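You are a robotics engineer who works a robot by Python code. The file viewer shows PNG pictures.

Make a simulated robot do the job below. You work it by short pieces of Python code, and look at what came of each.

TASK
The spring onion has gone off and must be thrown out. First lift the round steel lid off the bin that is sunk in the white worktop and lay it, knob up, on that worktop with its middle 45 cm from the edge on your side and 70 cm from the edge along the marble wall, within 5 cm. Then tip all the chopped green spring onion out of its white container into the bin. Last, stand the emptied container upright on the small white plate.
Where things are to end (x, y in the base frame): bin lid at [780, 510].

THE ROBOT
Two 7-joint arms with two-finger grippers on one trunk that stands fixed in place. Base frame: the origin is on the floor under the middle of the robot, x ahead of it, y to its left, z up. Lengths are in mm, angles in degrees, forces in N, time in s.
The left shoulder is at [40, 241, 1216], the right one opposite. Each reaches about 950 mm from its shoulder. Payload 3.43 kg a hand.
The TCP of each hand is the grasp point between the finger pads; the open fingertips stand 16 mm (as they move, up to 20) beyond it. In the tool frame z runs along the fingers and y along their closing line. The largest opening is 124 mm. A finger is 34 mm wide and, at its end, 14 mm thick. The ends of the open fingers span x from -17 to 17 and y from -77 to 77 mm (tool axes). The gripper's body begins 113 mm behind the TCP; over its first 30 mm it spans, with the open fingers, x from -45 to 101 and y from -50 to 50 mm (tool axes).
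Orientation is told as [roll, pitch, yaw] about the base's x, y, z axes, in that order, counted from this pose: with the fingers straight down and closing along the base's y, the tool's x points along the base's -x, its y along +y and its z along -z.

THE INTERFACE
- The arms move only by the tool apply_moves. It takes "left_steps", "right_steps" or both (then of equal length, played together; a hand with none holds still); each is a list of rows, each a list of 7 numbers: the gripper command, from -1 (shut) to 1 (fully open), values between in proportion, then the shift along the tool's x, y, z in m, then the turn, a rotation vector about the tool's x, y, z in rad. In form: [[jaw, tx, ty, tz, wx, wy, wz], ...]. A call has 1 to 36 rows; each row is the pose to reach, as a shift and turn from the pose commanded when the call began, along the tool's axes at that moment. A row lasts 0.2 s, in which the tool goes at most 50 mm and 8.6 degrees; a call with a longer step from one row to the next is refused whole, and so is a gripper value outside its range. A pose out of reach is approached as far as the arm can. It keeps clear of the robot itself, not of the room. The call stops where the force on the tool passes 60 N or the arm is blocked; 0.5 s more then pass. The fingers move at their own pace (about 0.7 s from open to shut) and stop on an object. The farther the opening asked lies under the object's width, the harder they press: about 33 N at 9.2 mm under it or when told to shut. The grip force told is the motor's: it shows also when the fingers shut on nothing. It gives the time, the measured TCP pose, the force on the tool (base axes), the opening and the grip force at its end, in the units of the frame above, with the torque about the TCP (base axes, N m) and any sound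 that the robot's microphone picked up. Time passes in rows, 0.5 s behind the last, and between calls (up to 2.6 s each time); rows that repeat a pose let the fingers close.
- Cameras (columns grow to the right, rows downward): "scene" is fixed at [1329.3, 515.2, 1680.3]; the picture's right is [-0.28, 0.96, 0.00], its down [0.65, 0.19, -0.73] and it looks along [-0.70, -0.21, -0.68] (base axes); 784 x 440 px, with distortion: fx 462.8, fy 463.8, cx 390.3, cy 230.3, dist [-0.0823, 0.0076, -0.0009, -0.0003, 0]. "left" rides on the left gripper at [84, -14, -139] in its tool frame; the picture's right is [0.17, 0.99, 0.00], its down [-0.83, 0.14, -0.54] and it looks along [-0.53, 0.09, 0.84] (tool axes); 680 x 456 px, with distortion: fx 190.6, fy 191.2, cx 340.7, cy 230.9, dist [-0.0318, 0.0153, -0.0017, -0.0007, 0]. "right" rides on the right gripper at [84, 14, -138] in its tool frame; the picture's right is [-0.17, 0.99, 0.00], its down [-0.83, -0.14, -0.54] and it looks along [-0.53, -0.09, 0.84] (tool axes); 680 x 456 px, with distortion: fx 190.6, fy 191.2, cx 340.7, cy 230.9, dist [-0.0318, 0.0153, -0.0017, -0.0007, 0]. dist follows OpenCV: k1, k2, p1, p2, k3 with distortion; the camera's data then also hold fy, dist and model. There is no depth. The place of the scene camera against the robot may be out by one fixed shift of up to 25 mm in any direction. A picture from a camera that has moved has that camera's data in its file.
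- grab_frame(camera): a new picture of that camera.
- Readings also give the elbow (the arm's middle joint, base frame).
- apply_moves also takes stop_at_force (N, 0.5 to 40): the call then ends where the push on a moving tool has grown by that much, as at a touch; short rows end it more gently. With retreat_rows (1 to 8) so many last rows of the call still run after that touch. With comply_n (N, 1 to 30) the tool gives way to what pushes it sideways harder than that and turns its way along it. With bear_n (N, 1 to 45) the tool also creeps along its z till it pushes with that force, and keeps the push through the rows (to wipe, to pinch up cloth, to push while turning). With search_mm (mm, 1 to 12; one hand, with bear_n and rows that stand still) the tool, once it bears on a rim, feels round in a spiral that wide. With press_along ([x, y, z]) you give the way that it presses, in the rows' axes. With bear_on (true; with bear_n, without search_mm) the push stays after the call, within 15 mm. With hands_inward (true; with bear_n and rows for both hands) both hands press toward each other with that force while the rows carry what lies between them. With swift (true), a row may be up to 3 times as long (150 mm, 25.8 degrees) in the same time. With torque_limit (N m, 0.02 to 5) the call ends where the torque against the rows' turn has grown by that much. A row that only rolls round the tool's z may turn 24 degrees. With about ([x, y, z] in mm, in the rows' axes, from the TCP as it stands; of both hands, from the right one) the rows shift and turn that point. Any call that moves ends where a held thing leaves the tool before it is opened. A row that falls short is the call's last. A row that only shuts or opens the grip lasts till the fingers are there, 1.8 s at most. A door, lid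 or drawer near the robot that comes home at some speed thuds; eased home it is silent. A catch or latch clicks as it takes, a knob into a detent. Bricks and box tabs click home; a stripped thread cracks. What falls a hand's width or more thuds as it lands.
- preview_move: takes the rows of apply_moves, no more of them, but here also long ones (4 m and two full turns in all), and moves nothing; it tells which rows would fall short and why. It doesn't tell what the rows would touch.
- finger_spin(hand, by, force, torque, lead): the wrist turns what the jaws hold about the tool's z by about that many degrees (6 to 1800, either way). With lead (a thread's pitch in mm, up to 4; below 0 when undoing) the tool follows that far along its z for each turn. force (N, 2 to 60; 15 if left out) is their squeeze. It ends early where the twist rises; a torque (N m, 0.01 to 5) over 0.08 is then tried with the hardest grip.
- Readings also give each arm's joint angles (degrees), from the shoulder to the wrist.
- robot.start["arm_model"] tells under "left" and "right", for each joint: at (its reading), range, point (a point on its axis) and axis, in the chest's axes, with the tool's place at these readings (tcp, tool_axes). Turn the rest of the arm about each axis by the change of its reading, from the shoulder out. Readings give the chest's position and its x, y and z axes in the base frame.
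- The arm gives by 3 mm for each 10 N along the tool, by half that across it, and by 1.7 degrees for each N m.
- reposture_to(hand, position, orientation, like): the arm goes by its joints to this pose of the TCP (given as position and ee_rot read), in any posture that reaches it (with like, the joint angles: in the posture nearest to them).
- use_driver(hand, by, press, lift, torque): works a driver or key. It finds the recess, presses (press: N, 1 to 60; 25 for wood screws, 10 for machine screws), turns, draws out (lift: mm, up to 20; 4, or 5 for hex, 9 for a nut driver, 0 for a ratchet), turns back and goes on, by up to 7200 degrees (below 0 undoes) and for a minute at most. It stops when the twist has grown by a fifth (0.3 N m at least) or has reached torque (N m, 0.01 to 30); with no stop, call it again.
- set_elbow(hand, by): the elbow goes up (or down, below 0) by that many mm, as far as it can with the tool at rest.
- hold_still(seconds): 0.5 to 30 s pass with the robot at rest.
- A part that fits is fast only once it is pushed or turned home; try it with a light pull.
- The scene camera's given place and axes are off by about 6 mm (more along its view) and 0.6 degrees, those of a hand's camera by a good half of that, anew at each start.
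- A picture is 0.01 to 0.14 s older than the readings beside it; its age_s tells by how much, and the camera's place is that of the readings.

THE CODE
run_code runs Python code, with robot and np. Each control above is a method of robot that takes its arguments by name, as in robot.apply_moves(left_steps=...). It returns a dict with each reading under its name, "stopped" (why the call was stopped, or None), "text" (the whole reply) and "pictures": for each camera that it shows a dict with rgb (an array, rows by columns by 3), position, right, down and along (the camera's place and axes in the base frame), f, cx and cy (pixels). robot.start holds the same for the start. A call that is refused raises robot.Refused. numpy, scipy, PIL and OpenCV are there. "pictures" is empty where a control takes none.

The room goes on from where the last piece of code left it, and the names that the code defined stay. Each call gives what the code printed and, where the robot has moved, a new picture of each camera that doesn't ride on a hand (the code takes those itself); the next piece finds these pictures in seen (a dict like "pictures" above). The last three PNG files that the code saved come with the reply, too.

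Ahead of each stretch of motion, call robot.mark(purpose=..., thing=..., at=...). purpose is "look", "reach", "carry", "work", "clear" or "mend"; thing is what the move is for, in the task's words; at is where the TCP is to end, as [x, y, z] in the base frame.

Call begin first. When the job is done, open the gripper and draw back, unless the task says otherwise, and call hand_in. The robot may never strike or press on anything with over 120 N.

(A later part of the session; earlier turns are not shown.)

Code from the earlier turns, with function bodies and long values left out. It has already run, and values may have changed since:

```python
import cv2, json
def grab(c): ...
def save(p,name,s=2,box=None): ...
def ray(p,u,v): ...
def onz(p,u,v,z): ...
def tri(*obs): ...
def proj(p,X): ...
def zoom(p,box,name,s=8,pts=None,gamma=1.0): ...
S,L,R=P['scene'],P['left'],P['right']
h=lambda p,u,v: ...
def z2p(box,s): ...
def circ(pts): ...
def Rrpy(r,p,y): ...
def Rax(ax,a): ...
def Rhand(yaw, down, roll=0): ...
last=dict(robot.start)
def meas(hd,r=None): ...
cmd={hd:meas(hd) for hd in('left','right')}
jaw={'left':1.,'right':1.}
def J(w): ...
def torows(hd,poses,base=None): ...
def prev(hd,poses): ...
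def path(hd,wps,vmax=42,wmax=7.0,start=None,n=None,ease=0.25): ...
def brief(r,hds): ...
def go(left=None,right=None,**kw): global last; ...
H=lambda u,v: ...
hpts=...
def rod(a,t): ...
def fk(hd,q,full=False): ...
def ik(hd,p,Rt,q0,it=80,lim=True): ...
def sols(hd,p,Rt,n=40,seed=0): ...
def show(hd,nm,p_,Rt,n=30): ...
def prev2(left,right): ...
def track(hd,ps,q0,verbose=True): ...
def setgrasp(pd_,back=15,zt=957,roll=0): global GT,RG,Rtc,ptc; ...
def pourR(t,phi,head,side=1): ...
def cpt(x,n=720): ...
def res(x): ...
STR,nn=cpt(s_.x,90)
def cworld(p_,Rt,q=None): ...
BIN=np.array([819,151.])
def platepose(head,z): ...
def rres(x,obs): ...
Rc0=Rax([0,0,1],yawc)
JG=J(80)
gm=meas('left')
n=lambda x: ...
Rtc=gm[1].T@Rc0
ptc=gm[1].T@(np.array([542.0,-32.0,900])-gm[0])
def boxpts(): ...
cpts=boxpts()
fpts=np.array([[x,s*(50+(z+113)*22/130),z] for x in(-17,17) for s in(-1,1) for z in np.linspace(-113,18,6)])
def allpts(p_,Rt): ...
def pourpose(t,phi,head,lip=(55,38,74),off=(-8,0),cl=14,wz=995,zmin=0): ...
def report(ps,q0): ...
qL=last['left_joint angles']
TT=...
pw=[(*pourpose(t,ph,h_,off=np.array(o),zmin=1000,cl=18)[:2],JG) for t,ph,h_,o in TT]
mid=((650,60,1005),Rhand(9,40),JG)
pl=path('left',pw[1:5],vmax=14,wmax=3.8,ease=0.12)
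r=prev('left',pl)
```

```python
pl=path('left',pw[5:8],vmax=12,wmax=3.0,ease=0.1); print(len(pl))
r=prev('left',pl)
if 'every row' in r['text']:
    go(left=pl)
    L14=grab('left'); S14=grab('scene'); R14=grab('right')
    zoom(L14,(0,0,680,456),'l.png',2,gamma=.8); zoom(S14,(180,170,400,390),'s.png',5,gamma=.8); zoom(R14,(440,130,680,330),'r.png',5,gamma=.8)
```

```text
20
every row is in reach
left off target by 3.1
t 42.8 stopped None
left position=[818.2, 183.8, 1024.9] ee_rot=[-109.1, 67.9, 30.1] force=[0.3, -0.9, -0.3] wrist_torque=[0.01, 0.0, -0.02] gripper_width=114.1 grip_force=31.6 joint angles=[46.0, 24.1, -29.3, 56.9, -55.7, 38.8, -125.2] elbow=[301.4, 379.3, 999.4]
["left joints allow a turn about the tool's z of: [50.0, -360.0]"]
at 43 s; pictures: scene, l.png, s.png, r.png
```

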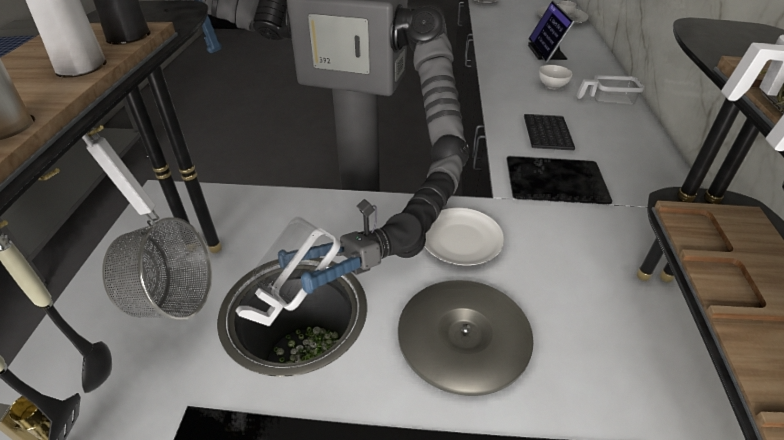

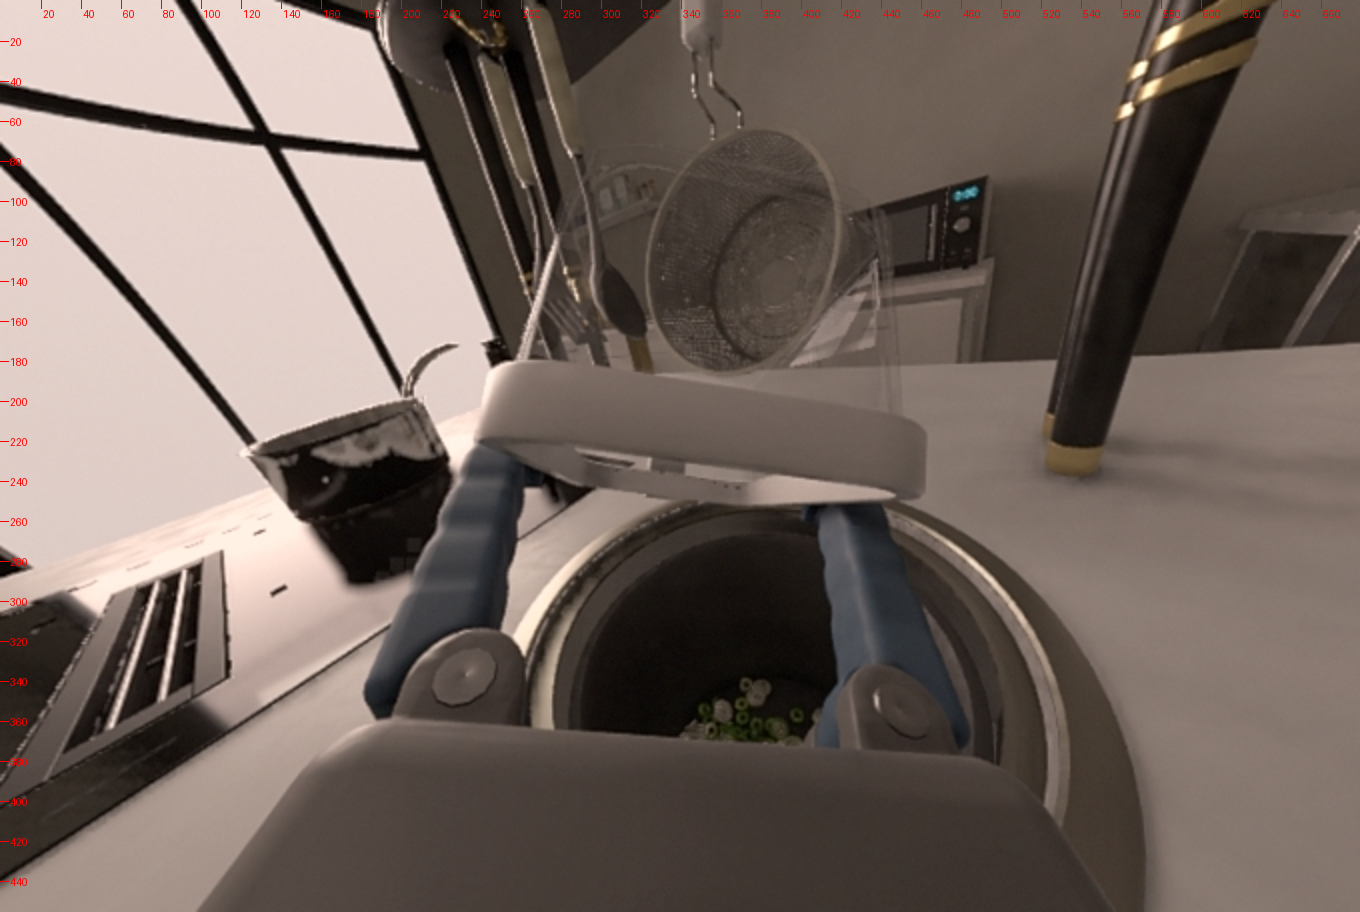

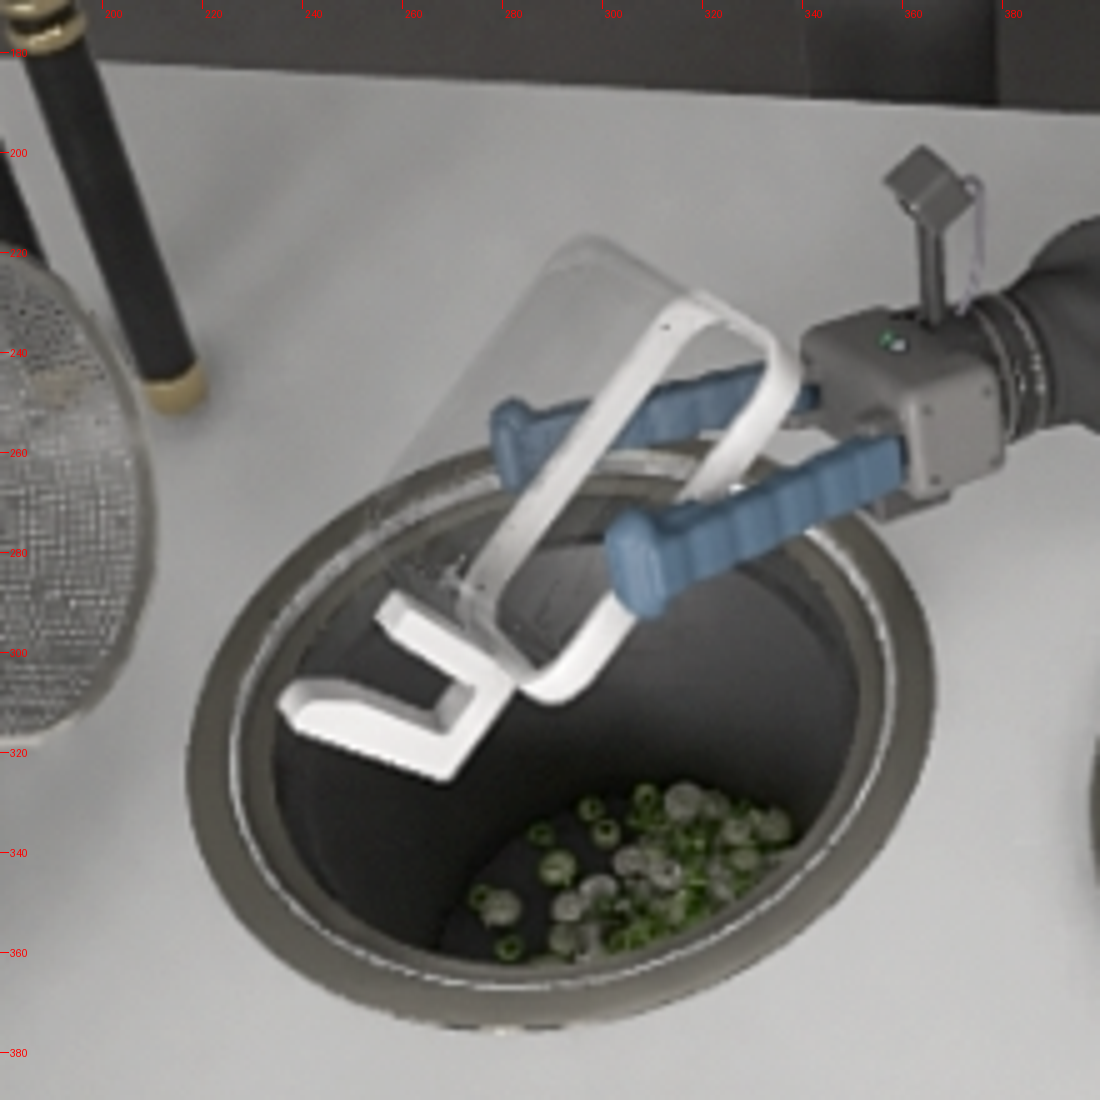

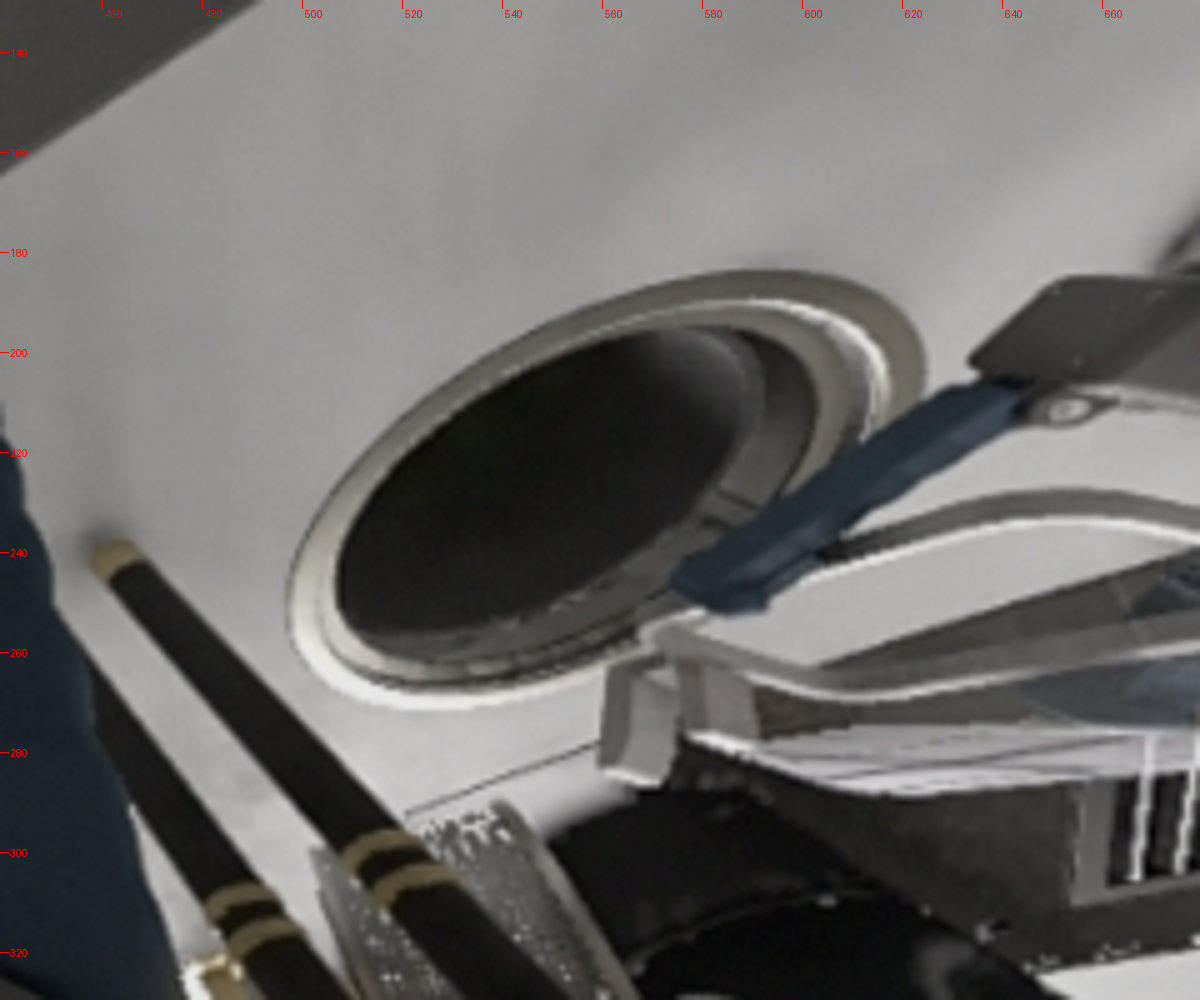

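```python
PL=np.array([517,454.])
def platepose(head,zb):
    Rc=Rax([0,0,1],head); Rt=Rc@Rtc.T
    return np.r_[PL,zb]-Rt@ptc,Rt
qL=last['left_joint angles']
back_=[((795,205,1045),pourR(112,50,-41)[0],JG),((745,255,1045),pourR(58,45,-25)[0],JG),((630,365,1025),pourR(10,40,-13)[0],JG),(*platepose(-12,940),JG)]
pl=path('left',back_,vmax=36,wmax=7.5,ease=0.15); print(len(pl))
report(pl[1::3]+[(*platepose(-12,905),JG)],qL)
r=prev('left',pl+[(*platepose(-12,905),JG)])
```

```text
29
[ 814.  184. 1028.] tilt 139 q [  47.   27.  -33.   60.  -58.   36. -120.] el [ 302.  392. 1006.] str 66 low 949 rim r [ 18.  51. 117.  88.] lipz 961
[ 802.  198. 1042.] tilt 121 q [ 58.  39. -53.  70. -72.  30. -96.] el [ 303.  455. 1072.] str 100 low 951 rim r [ 22.  73. 130.  94.] lipz 963
[ 785.  216. 1045.] tilt 100 q [ 72.  45. -70.  74. -90.  39. -86.] el [ 309.  481. 1141.] str 144 low 953 rim r [ 75. 106. 150. 105.] lipz 962
[ 766.  234. 1045.] tilt 78 q [  84.   46.  -81.   76. -102.   53.  -91.] el [ 316.  483. 1189.] str 167 low 940 rim r [127. 141. 174. 115.] lipz 969
[ 744.  256. 1045.] tilt 57 q [  93.   45.  -91.   80. -113.   65.  -99.] el [ 319.  481. 1230.] str 195 low 936 rim r [176. 180. 204. 126.] lipz 986
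[ 715.  285. 1042.] tilt 42 q [  96.   52.  -95.   89. -117.   63. -114.] el [ 290.  511. 1237.] str 229 low 948 rim r [211. 224. 256. 133.] lipz 1002
[ 679.  320. 1035.] tilt 26 q [  98.   60.  -99.   99. -122.   59. -129.] el [ 247.  545. 1237.] str 278 low 955 rim r [245. 273. 316. 155.] lipz 1017
[ 632.  364. 1025.] tilt 10 q [  99.   71. -103.  109. -127.   54. -148.] el [ 185.  580. 1231.] str 337 low 957 rim r [284. 330. 386. 205.] lipz 1028
[ 558.  427. 1005.] tilt 2 q [  97.   88. -105.  119. -129.   45. -158.] el [  80.  608. 1212.] str 424 low 946 rim r [366. 422. 484. 300.] lipz 1019
[530. 450. 996.] tilt 0 q [  96.   95. -106.  121. -127.   40. -163.] el [  40.  610. 1206.] str 456 low 940 rim r [398. 456. 520. 336.] lipz 1014
[530. 450. 961.] tilt 0 q [  94.   93. -110.  120. -132.   34. -157.] el [  48.  610. 1205.] str 460 low 905 rim r [398. 456. 520. 336.] lipz 979
every row is in reach
at 43 s; pictures: scene
```

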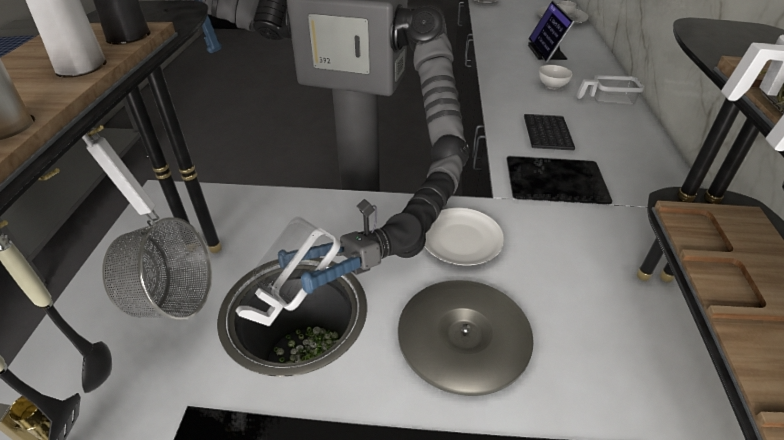

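```python
robot.mark(purpose='carry',thing='emptied white container',at=[530,450,966])
go(left=pl)
L15=grab('left'); S15=grab('scene')
pm=meas('left'); a=np.linspace(0,2*np.pi,40)
ring=lambda r,z:np.c_[PL[0]+r*np.cos(a),PL[1]+r*np.sin(a),0*a+z]
zoom(L15,(140,0,540,280),'l.png',3,gamma=.8,pts=proj(L15,np.r_[ring(99,919),ring(53,905)])); zoom(S15,(390,140,550,330),'s.png',6,gamma=.8)
zoom(L15,(140,0,540,280),'r.png',3,gamma=.8)
print('container base',cworld(*pm,[0,0,0]).round(1),'up',(pm[1]@Rtc)[:,2].round(3))
```

```text
left off target by 2.1
t 49.2 stopped None
left position=[530.3, 452.0, 996.3] ee_rot=[0.1, -49.8, -12.2] force=[-0.3, 0.0, -1.1] wrist_torque=[0.0, 0.01, -0.02] gripper_width=114.1 grip_force=31.3 joint angles=[93.9, 94.8, -104.3, 120.8, -125.6, 39.5, -164.2] elbow=[38.3, 608.6, 1208.2]
["left joints allow a turn about the tool's z of: [10.0, -340.0]"]
container base [[517.2 456.1 939.9]] up [0.    0.001 1.   ]
at 49 s; pictures: scene, l.png, s.png, r.png
```

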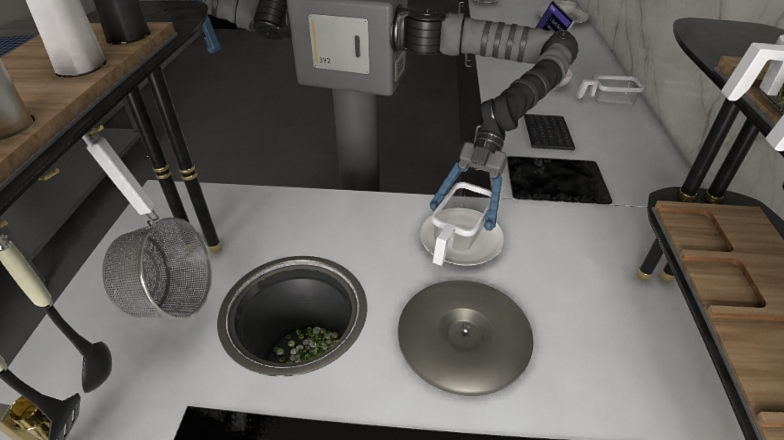

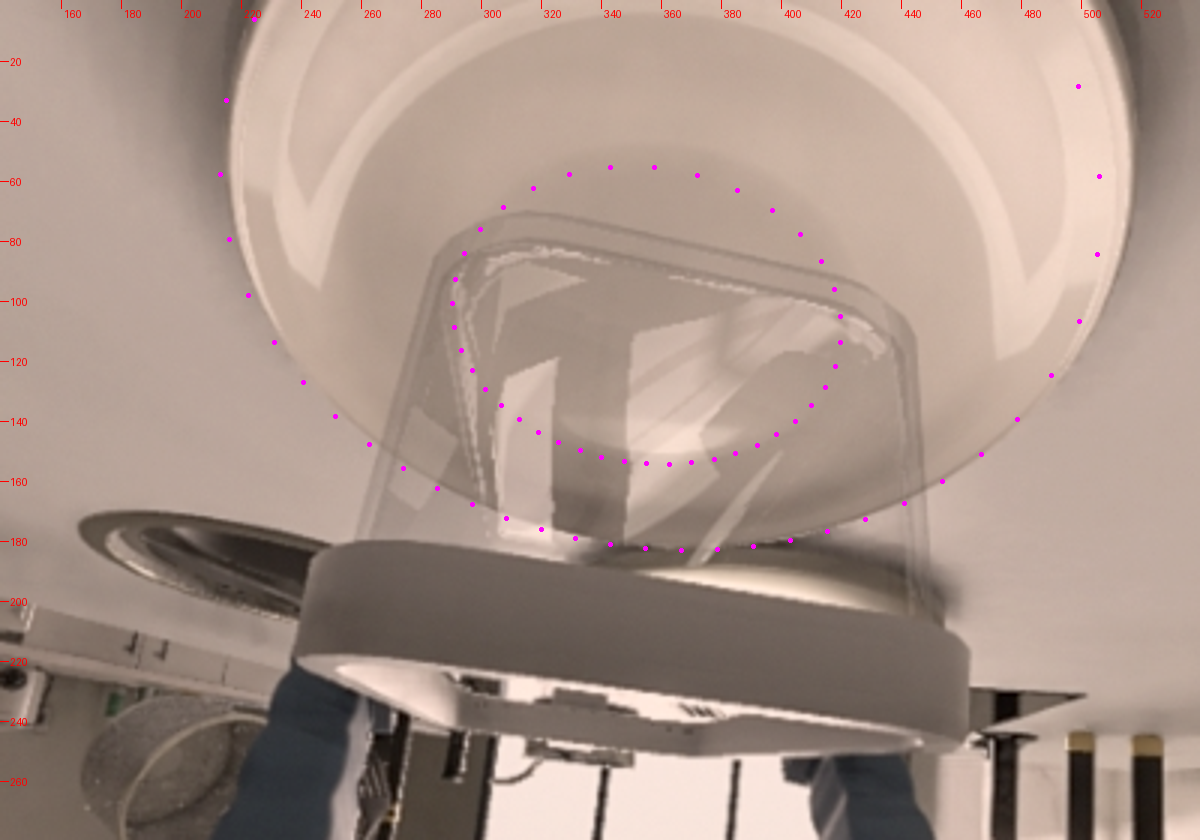

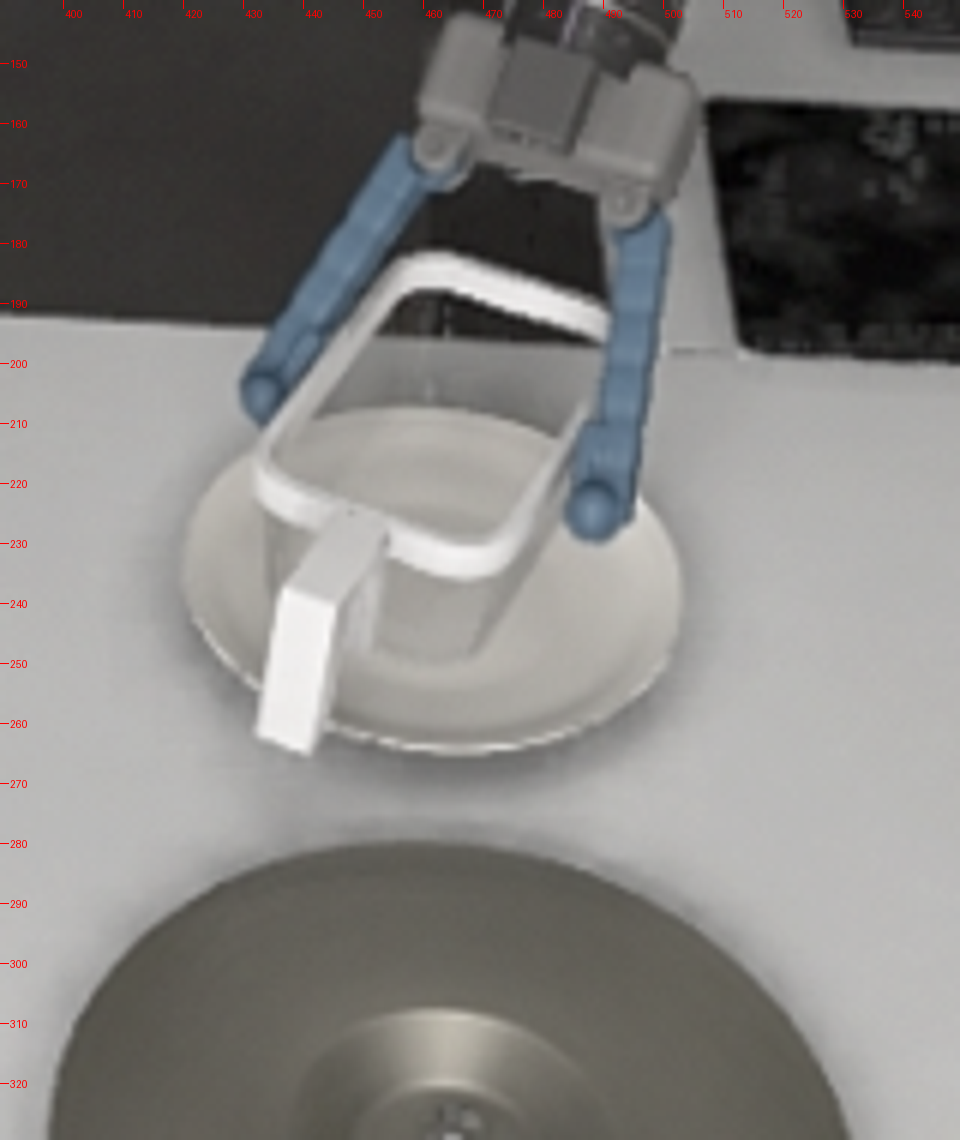

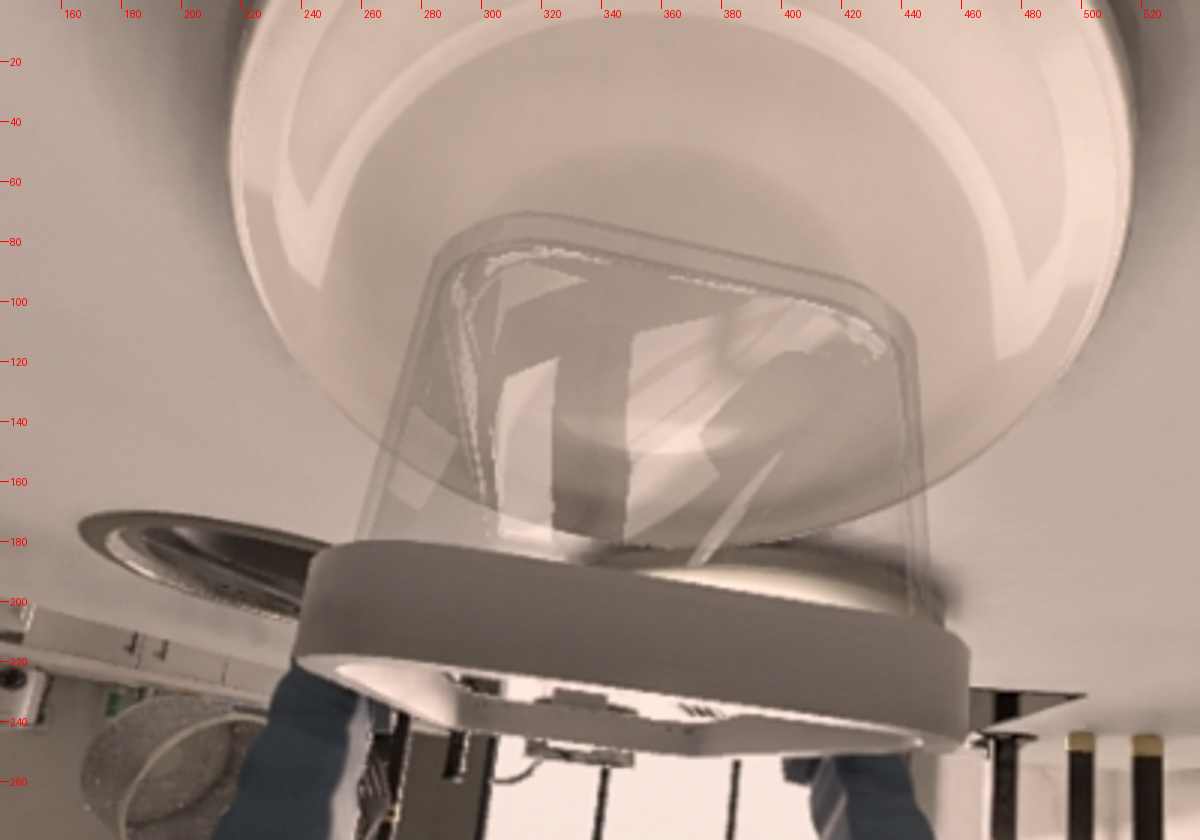

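```python
z15=z2p((140,0),3)
rp=[(250,3),(230,150),(262,300),(385,445),(620,545),(790,535),(930,485),(1075,350),(1131,170),(1105,5)]
for z in (915,918,921,924): print(z,circ([onz(L15,*z15(*q),z) for q in rp]))
for z in (903,906): print('flat',z,circ([onz(L15,*z15(*q),z) for q in [(660,143),(520,190),(800,195),(660,453),(560,425)]]))
# container's own bottom edge, in the same camera
print('near bottom edge',[((onz(L15,*z15(*q),940)-cworld(*pm,[0,0,0])[0])@(pm[1]@Rtc)).round(1) for q in [(540,212),(690,243),(840,275),(437,255),(912,330)]])
print('far bottom corners (scene)',[((onz(S15,*z2p((390,140),6)(*q),940)-cworld(*pm,[0,0,0])[0])@(pm[1]@Rtc)).round(1) for q in [(470,657),(270,600)]])
```

```text
915 (array([519.2, 455.6]), np.float64(101.6), array([ 0.7, -0.8, -0.6, -1.7,  4.4, -2.5, -1.8, -0.2,  0.8,  1.5]))
918 (array([515. , 456.1]), np.float64(98.8), array([ 0.6, -0.7, -0.6, -1.6,  4.3, -2.4, -1.8, -0.2,  0.8,  1.4]))
921 (array([510.8, 456.6]), np.float64(95.9), array([ 0.6, -0.7, -0.6, -1.6,  4.1, -2.4, -1.7, -0.1,  0.8,  1.4]))
924 (array([506.6, 457.1]), np.float64(93.0), array([ 0.6, -0.7, -0.5, -1.5,  4. , -2.3, -1.7, -0.1,  0.7,  1.4]))
flat 903 (array([513.5, 458.2]), np.float64(51.9), array([ 0.2, -0. , -0.2,  0.2, -0.2]))
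flat 906 (array([509.8, 458.6]), np.float64(50.6), array([ 0.2, -0. , -0.2,  0.2, -0.2]))
near bottom edge [array([-70.9, -26.3,   0.1]), array([-71.2,  -3.2,   0.1]), array([-71.5,  21. ,   0.1]), array([-59.5, -43.6,   0.1]), array([-64.6,  37.9,   0.1])]
far bottom corners (scene) [array([54.8, 30.7,  0.1]), array([ 63. , -48.3,   0. ])]
at 49 s; pictures: none, as the robot has not moved
```

```python
p0,Rp=cmd['left']
pl=path('left',[(p0+[-2,1.5,-18],Rp,JG),(p0+[-2,1.5,-39],Rp,JG)],vmax=4,ease=0.1)
go(left=pl,stop_at_force=2.0)
L16=grab('left'); S16=grab('scene'); pm=meas('left')
zoom(L16,(140,0,540,280),'l.png',3,gamma=.8); zoom(S16,(390,140,550,330),'s.png',6,gamma=.8)
print('container base',cworld(*pm,[0,0,0]).round(1))
```

```text
left off target by 14.9
t 51.5 stopped stopped in row 9 (left hand): the force on the tool changed by as much as was asked; the commanded pose now lies on the row's line, as far along as the tool got
left position=[530.2, 453.3, 972.0] ee_rot=[-0.1, -49.8, -11.9] force=[-0.1, 0.6, -0.5] wrist_torque=[-0.04, -0.03, -0.01] gripper_width=114.1 grip_force=31.6 joint angles=[91.3, 94.3, -106.2, 119.9, -128.9, 34.9, -159.8] elbow=[42.4, 610.3, 1204.8]
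["left joints allow a turn about the tool's z of: [10.0, -330.0]", "stopped in row 9 (left hand): the force on the tool changed by as much as was asked; the commanded pose now lies on the row's line, as far along as the tool got"]
container base [[517.  457.2 915.6]]
at 52 s; pictures: scene, l.png, s.png
```

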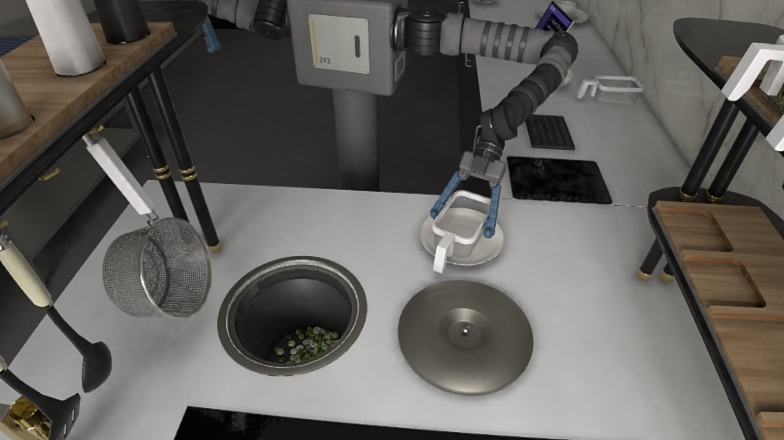

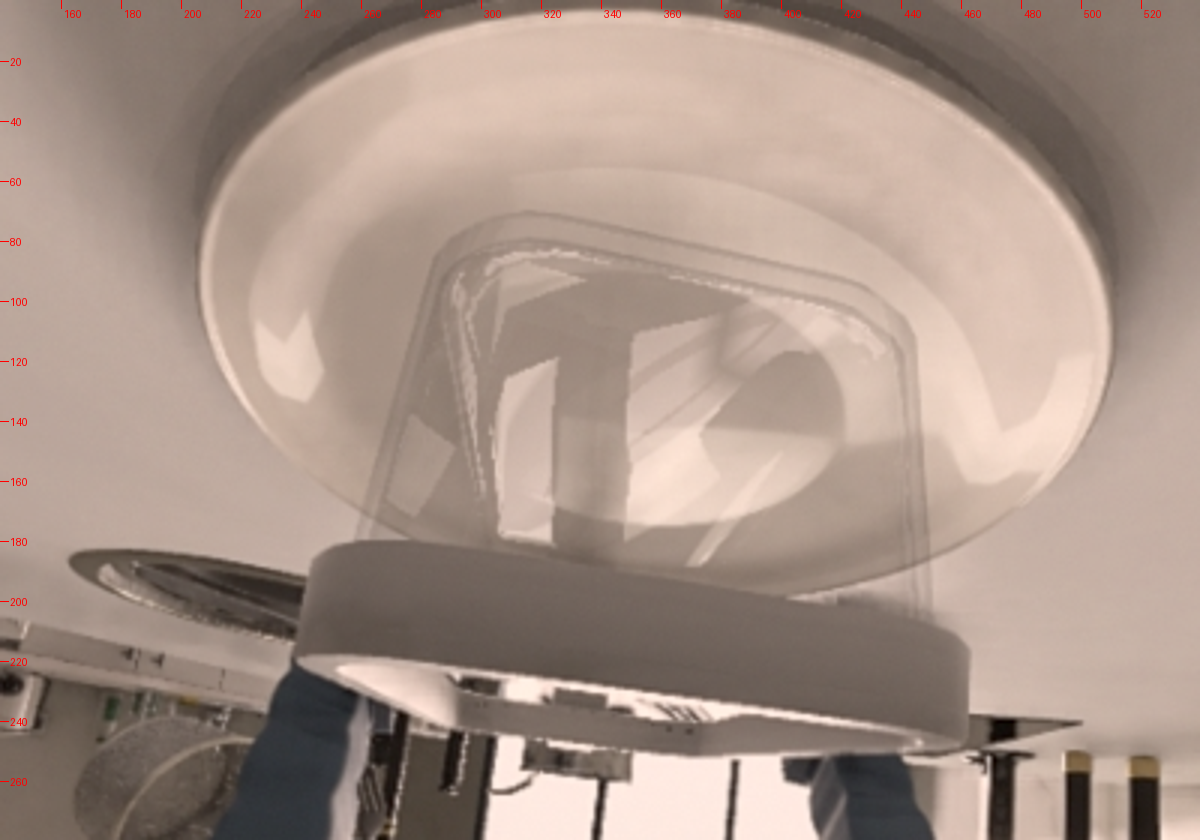

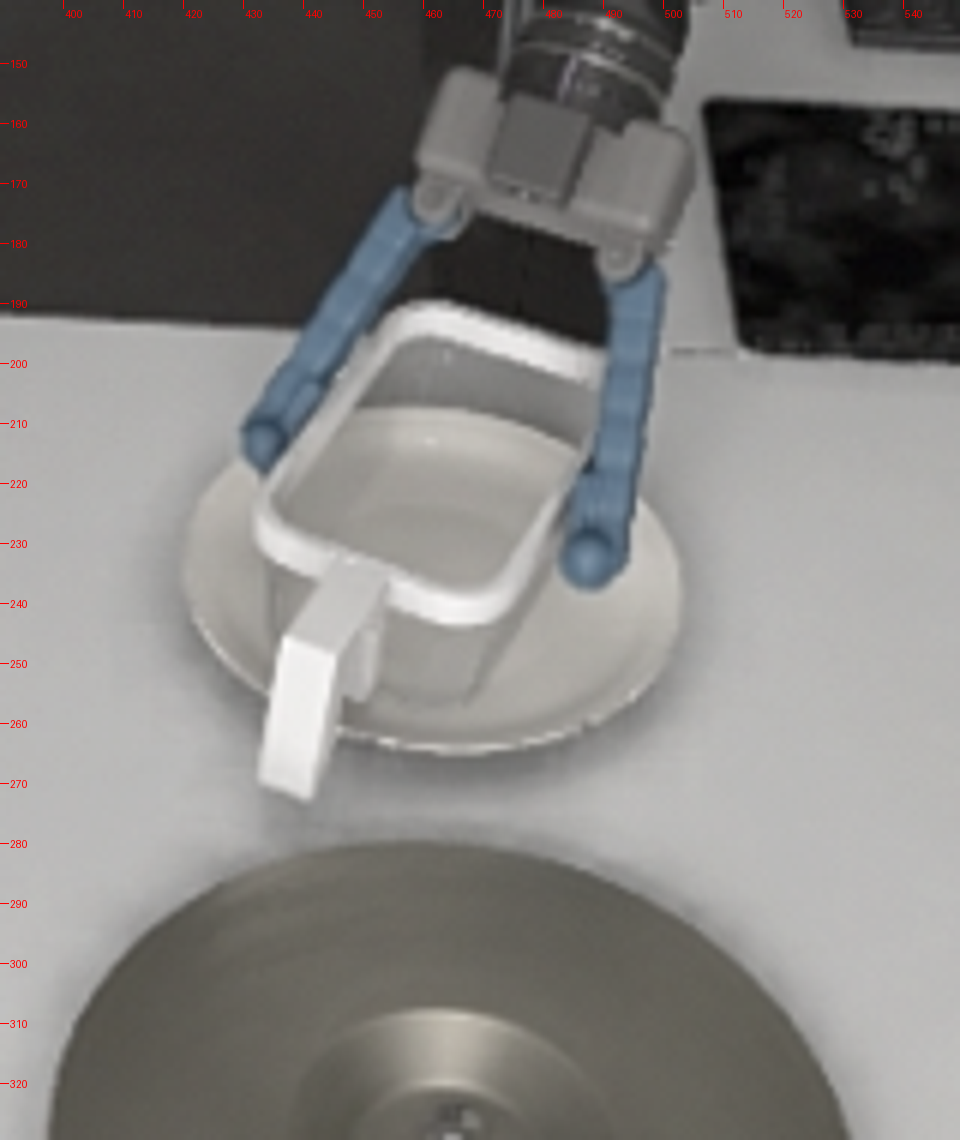

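```python
p0,Rp=cmd['left']; hx=np.array([np.cos(np.radians(-12)),np.sin(np.radians(-12)),0])
jaw['left']=1.
end=p0-hx*55+[0,0,125]
up=path('left',[(p0-hx*26+[0,0,48],Rp,1),(end,Rhand(-2,46),1)],vmax=22)
r=prev('left',up)
if 'every row' in r['text']:
    robot.mark(purpose='clear',thing='emptied white container',at=[float(v) for v in end.round()])
    go(left=[(p0,Rp,1)]*3+up)
    L17=grab('left'); S17=grab('scene'); R17=grab('right')
    zoom(L17,(0,0,680,456),'l.png',2,gamma=.8); zoom(S17,(190,140,560,410),'s.png',4,gamma=.9); zoom(R17,(0,0,680,456),'r.png',2,gamma=.7)
```

```text
every row is in reach
left off target by 2.8
t 54.6 stopped None
left position=[478.9, 463.6, 1096.6] ee_rot=[0.4, -43.9, -2.4] force=[0.1, -0.2, -0.3] wrist_torque=[0.0, -0.01, -0.02] gripper_width=124.1 grip_force=0.1 joint angles=[95.5, 99.7, -84.1, 129.4, -125.4, 71.6, -167.9] elbow=[8.7, 608.6, 1215.4]
["left joints allow a turn about the tool's z of: [0.0, -340.0]"]
at 55 s; pictures: scene, l.png, s.png, r.png
```

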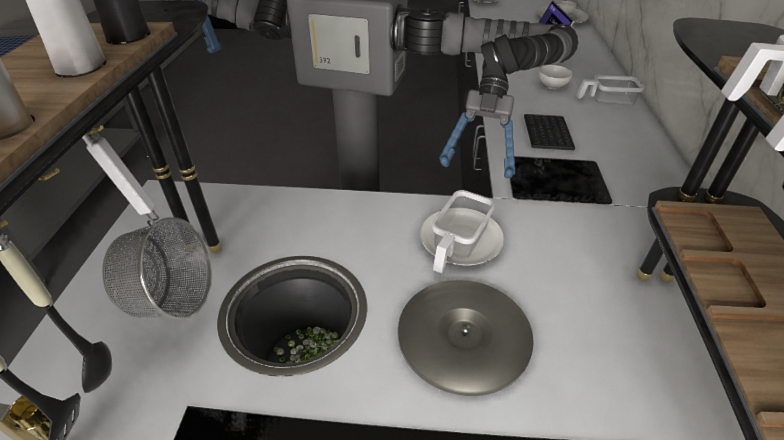

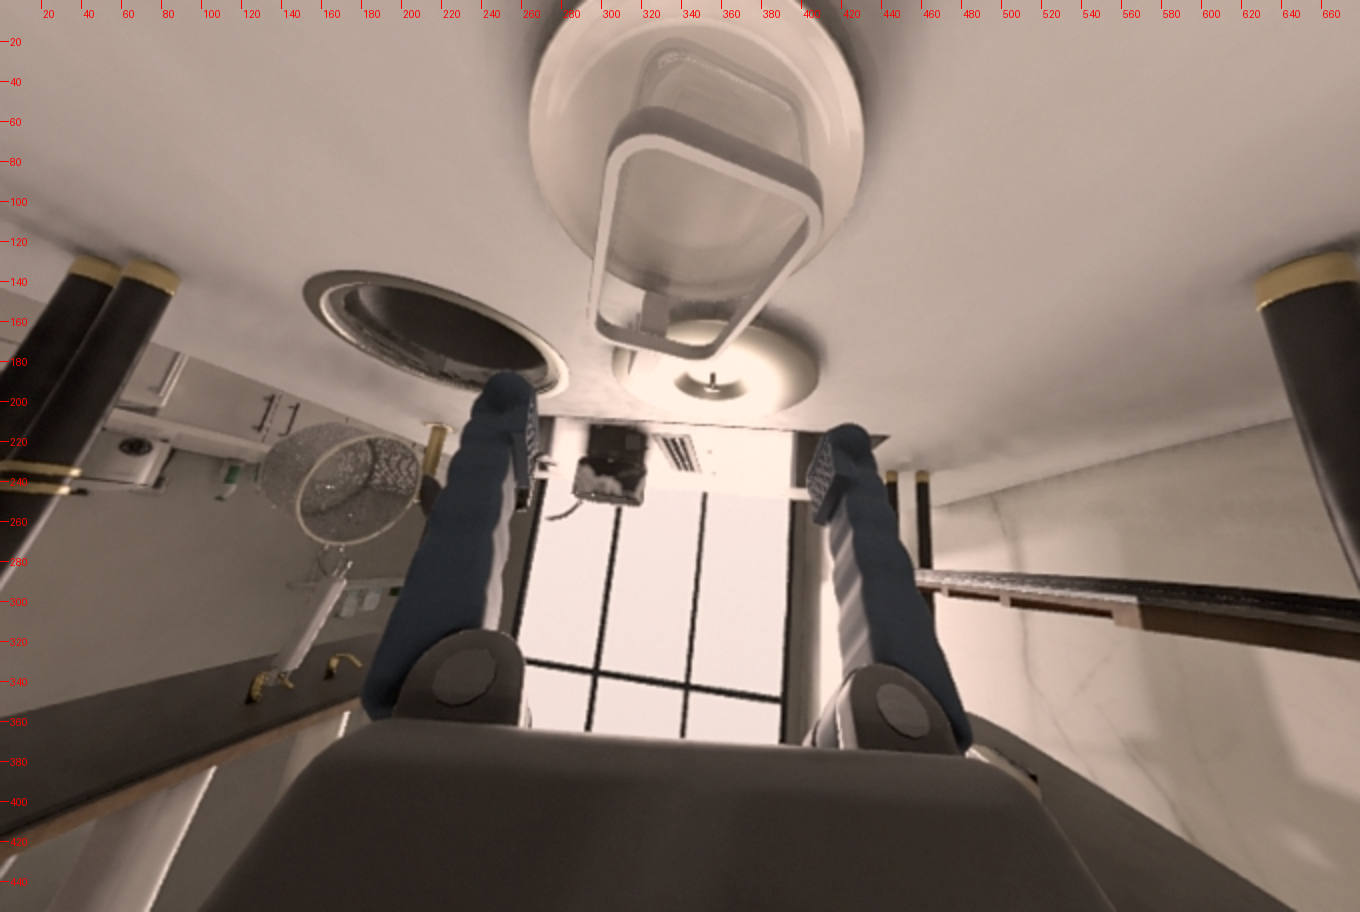

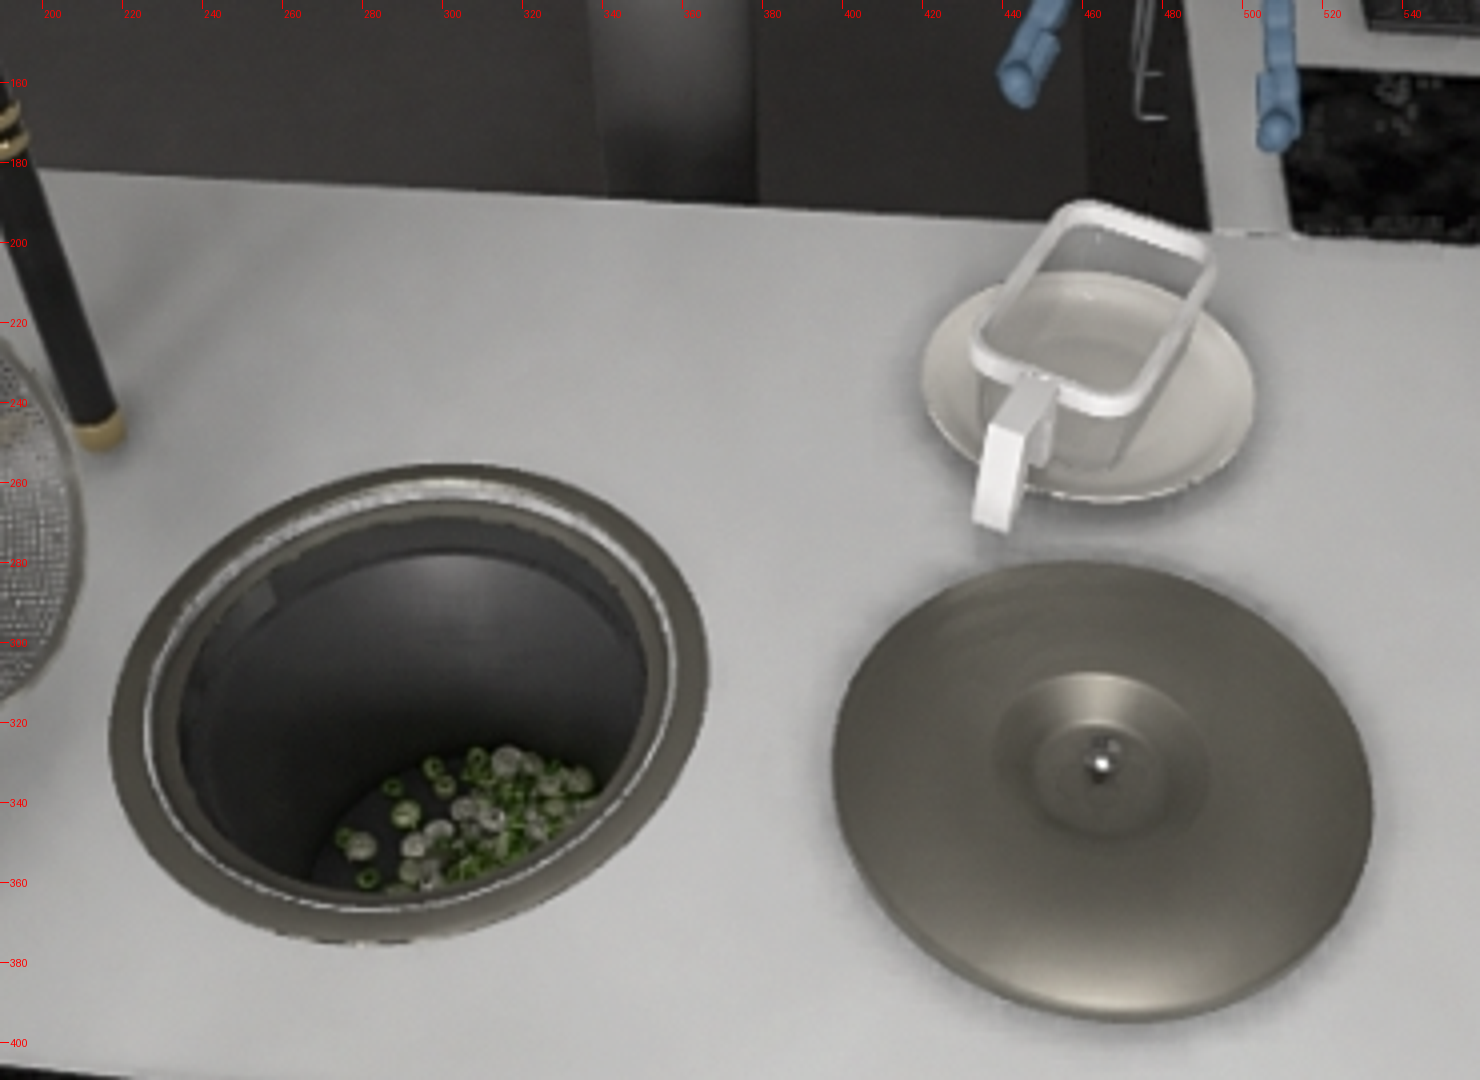

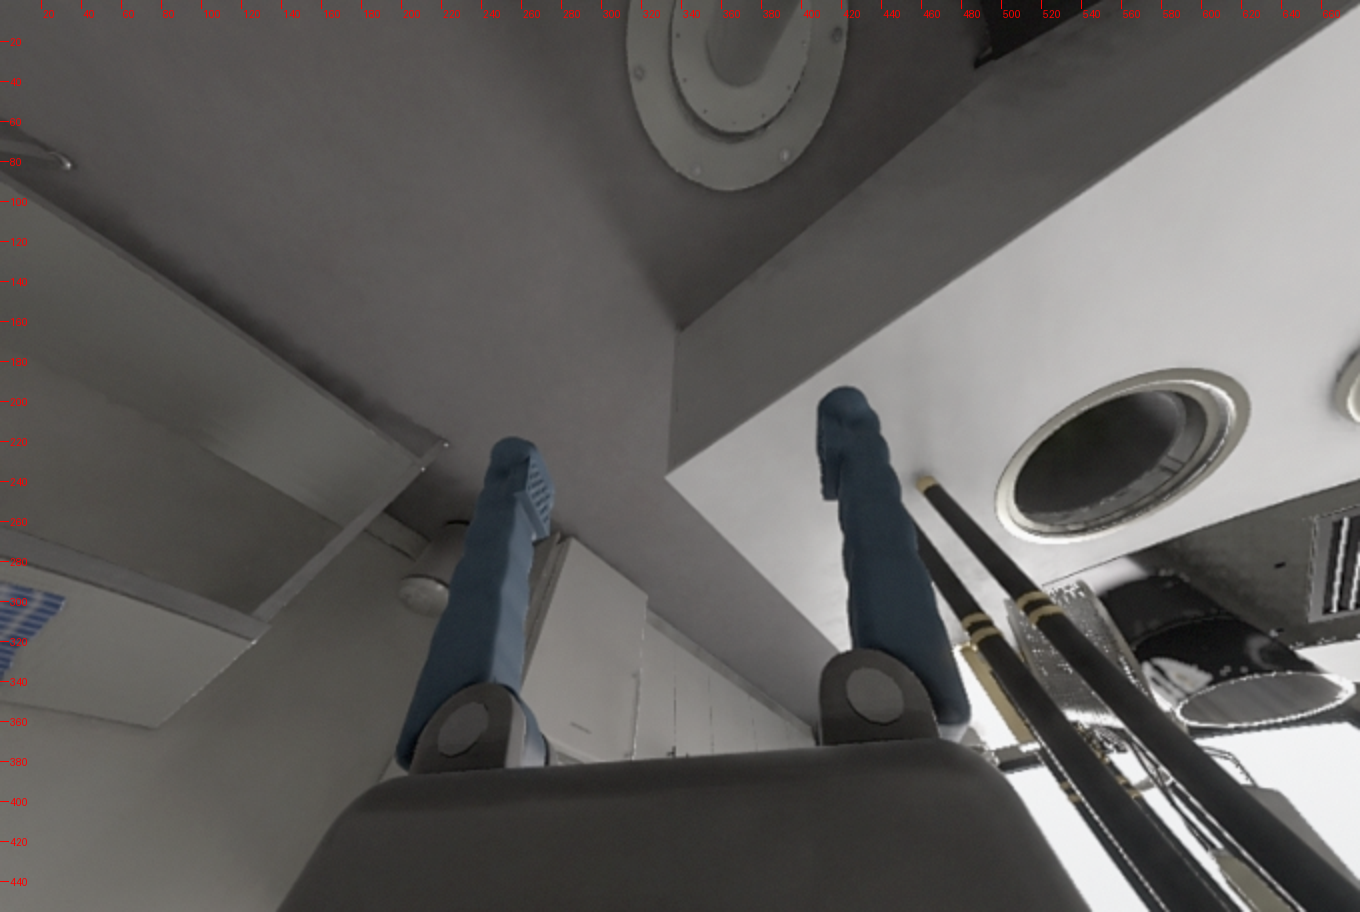

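```python
k,e=tri((S17,464.7,330),(L17,356,193)); print('knob',k,e)
A=np.array([523.2,-450.9]);B=np.array([328.8,504.3]); t=(B-A)/np.linalg.norm(B-A); n=np.array([t[1],-t[0]])
print('from front edge',round((k[:2]-A)@n))
w=onz(L,*H(1228,482),901); print('wall point',w.round(),'from wall edge',round((w[:2]-k[:2])@t))
d=np.abs(cv2.GaussianBlur(S17['rgb'],(3,3),0).astype(int)-cv2.GaussianBlur(S['rgb'],(3,3),0).astype(int)).max(2)
save(np.clip(d*4,0,255).astype(np.uint8),'s.png')
```

```text
knob [780.1 507.6 919.3] [2.3, 2.3]
from front edge 443
wall point [ 202. 1108.  901.] from wall edge 704
at 55 s; pictures: s.png
```

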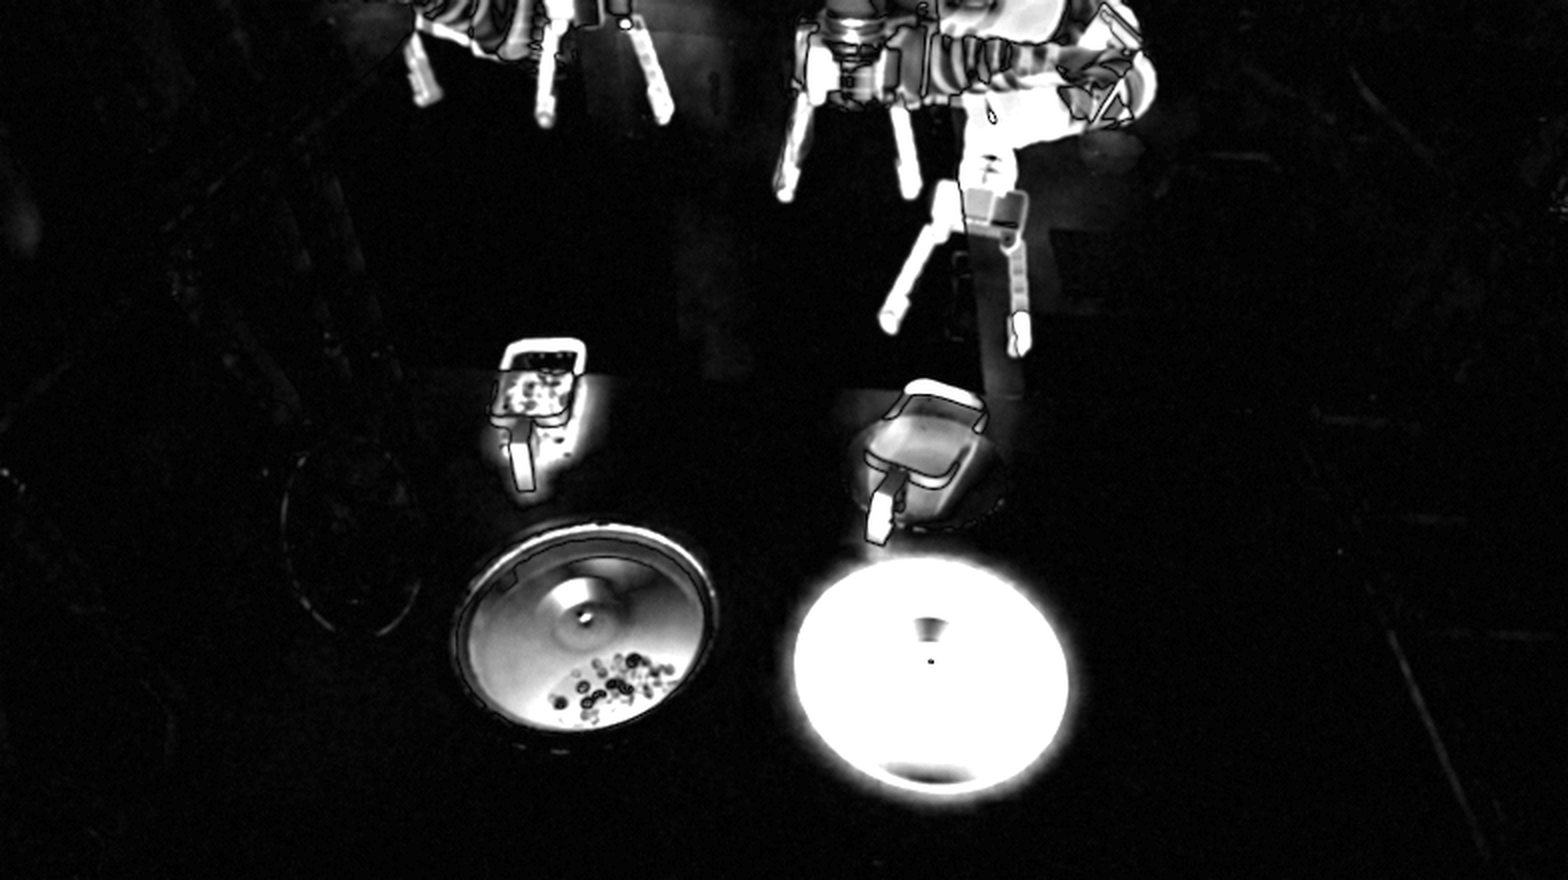

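Request:
hand_in()

```text
Handed in.
```

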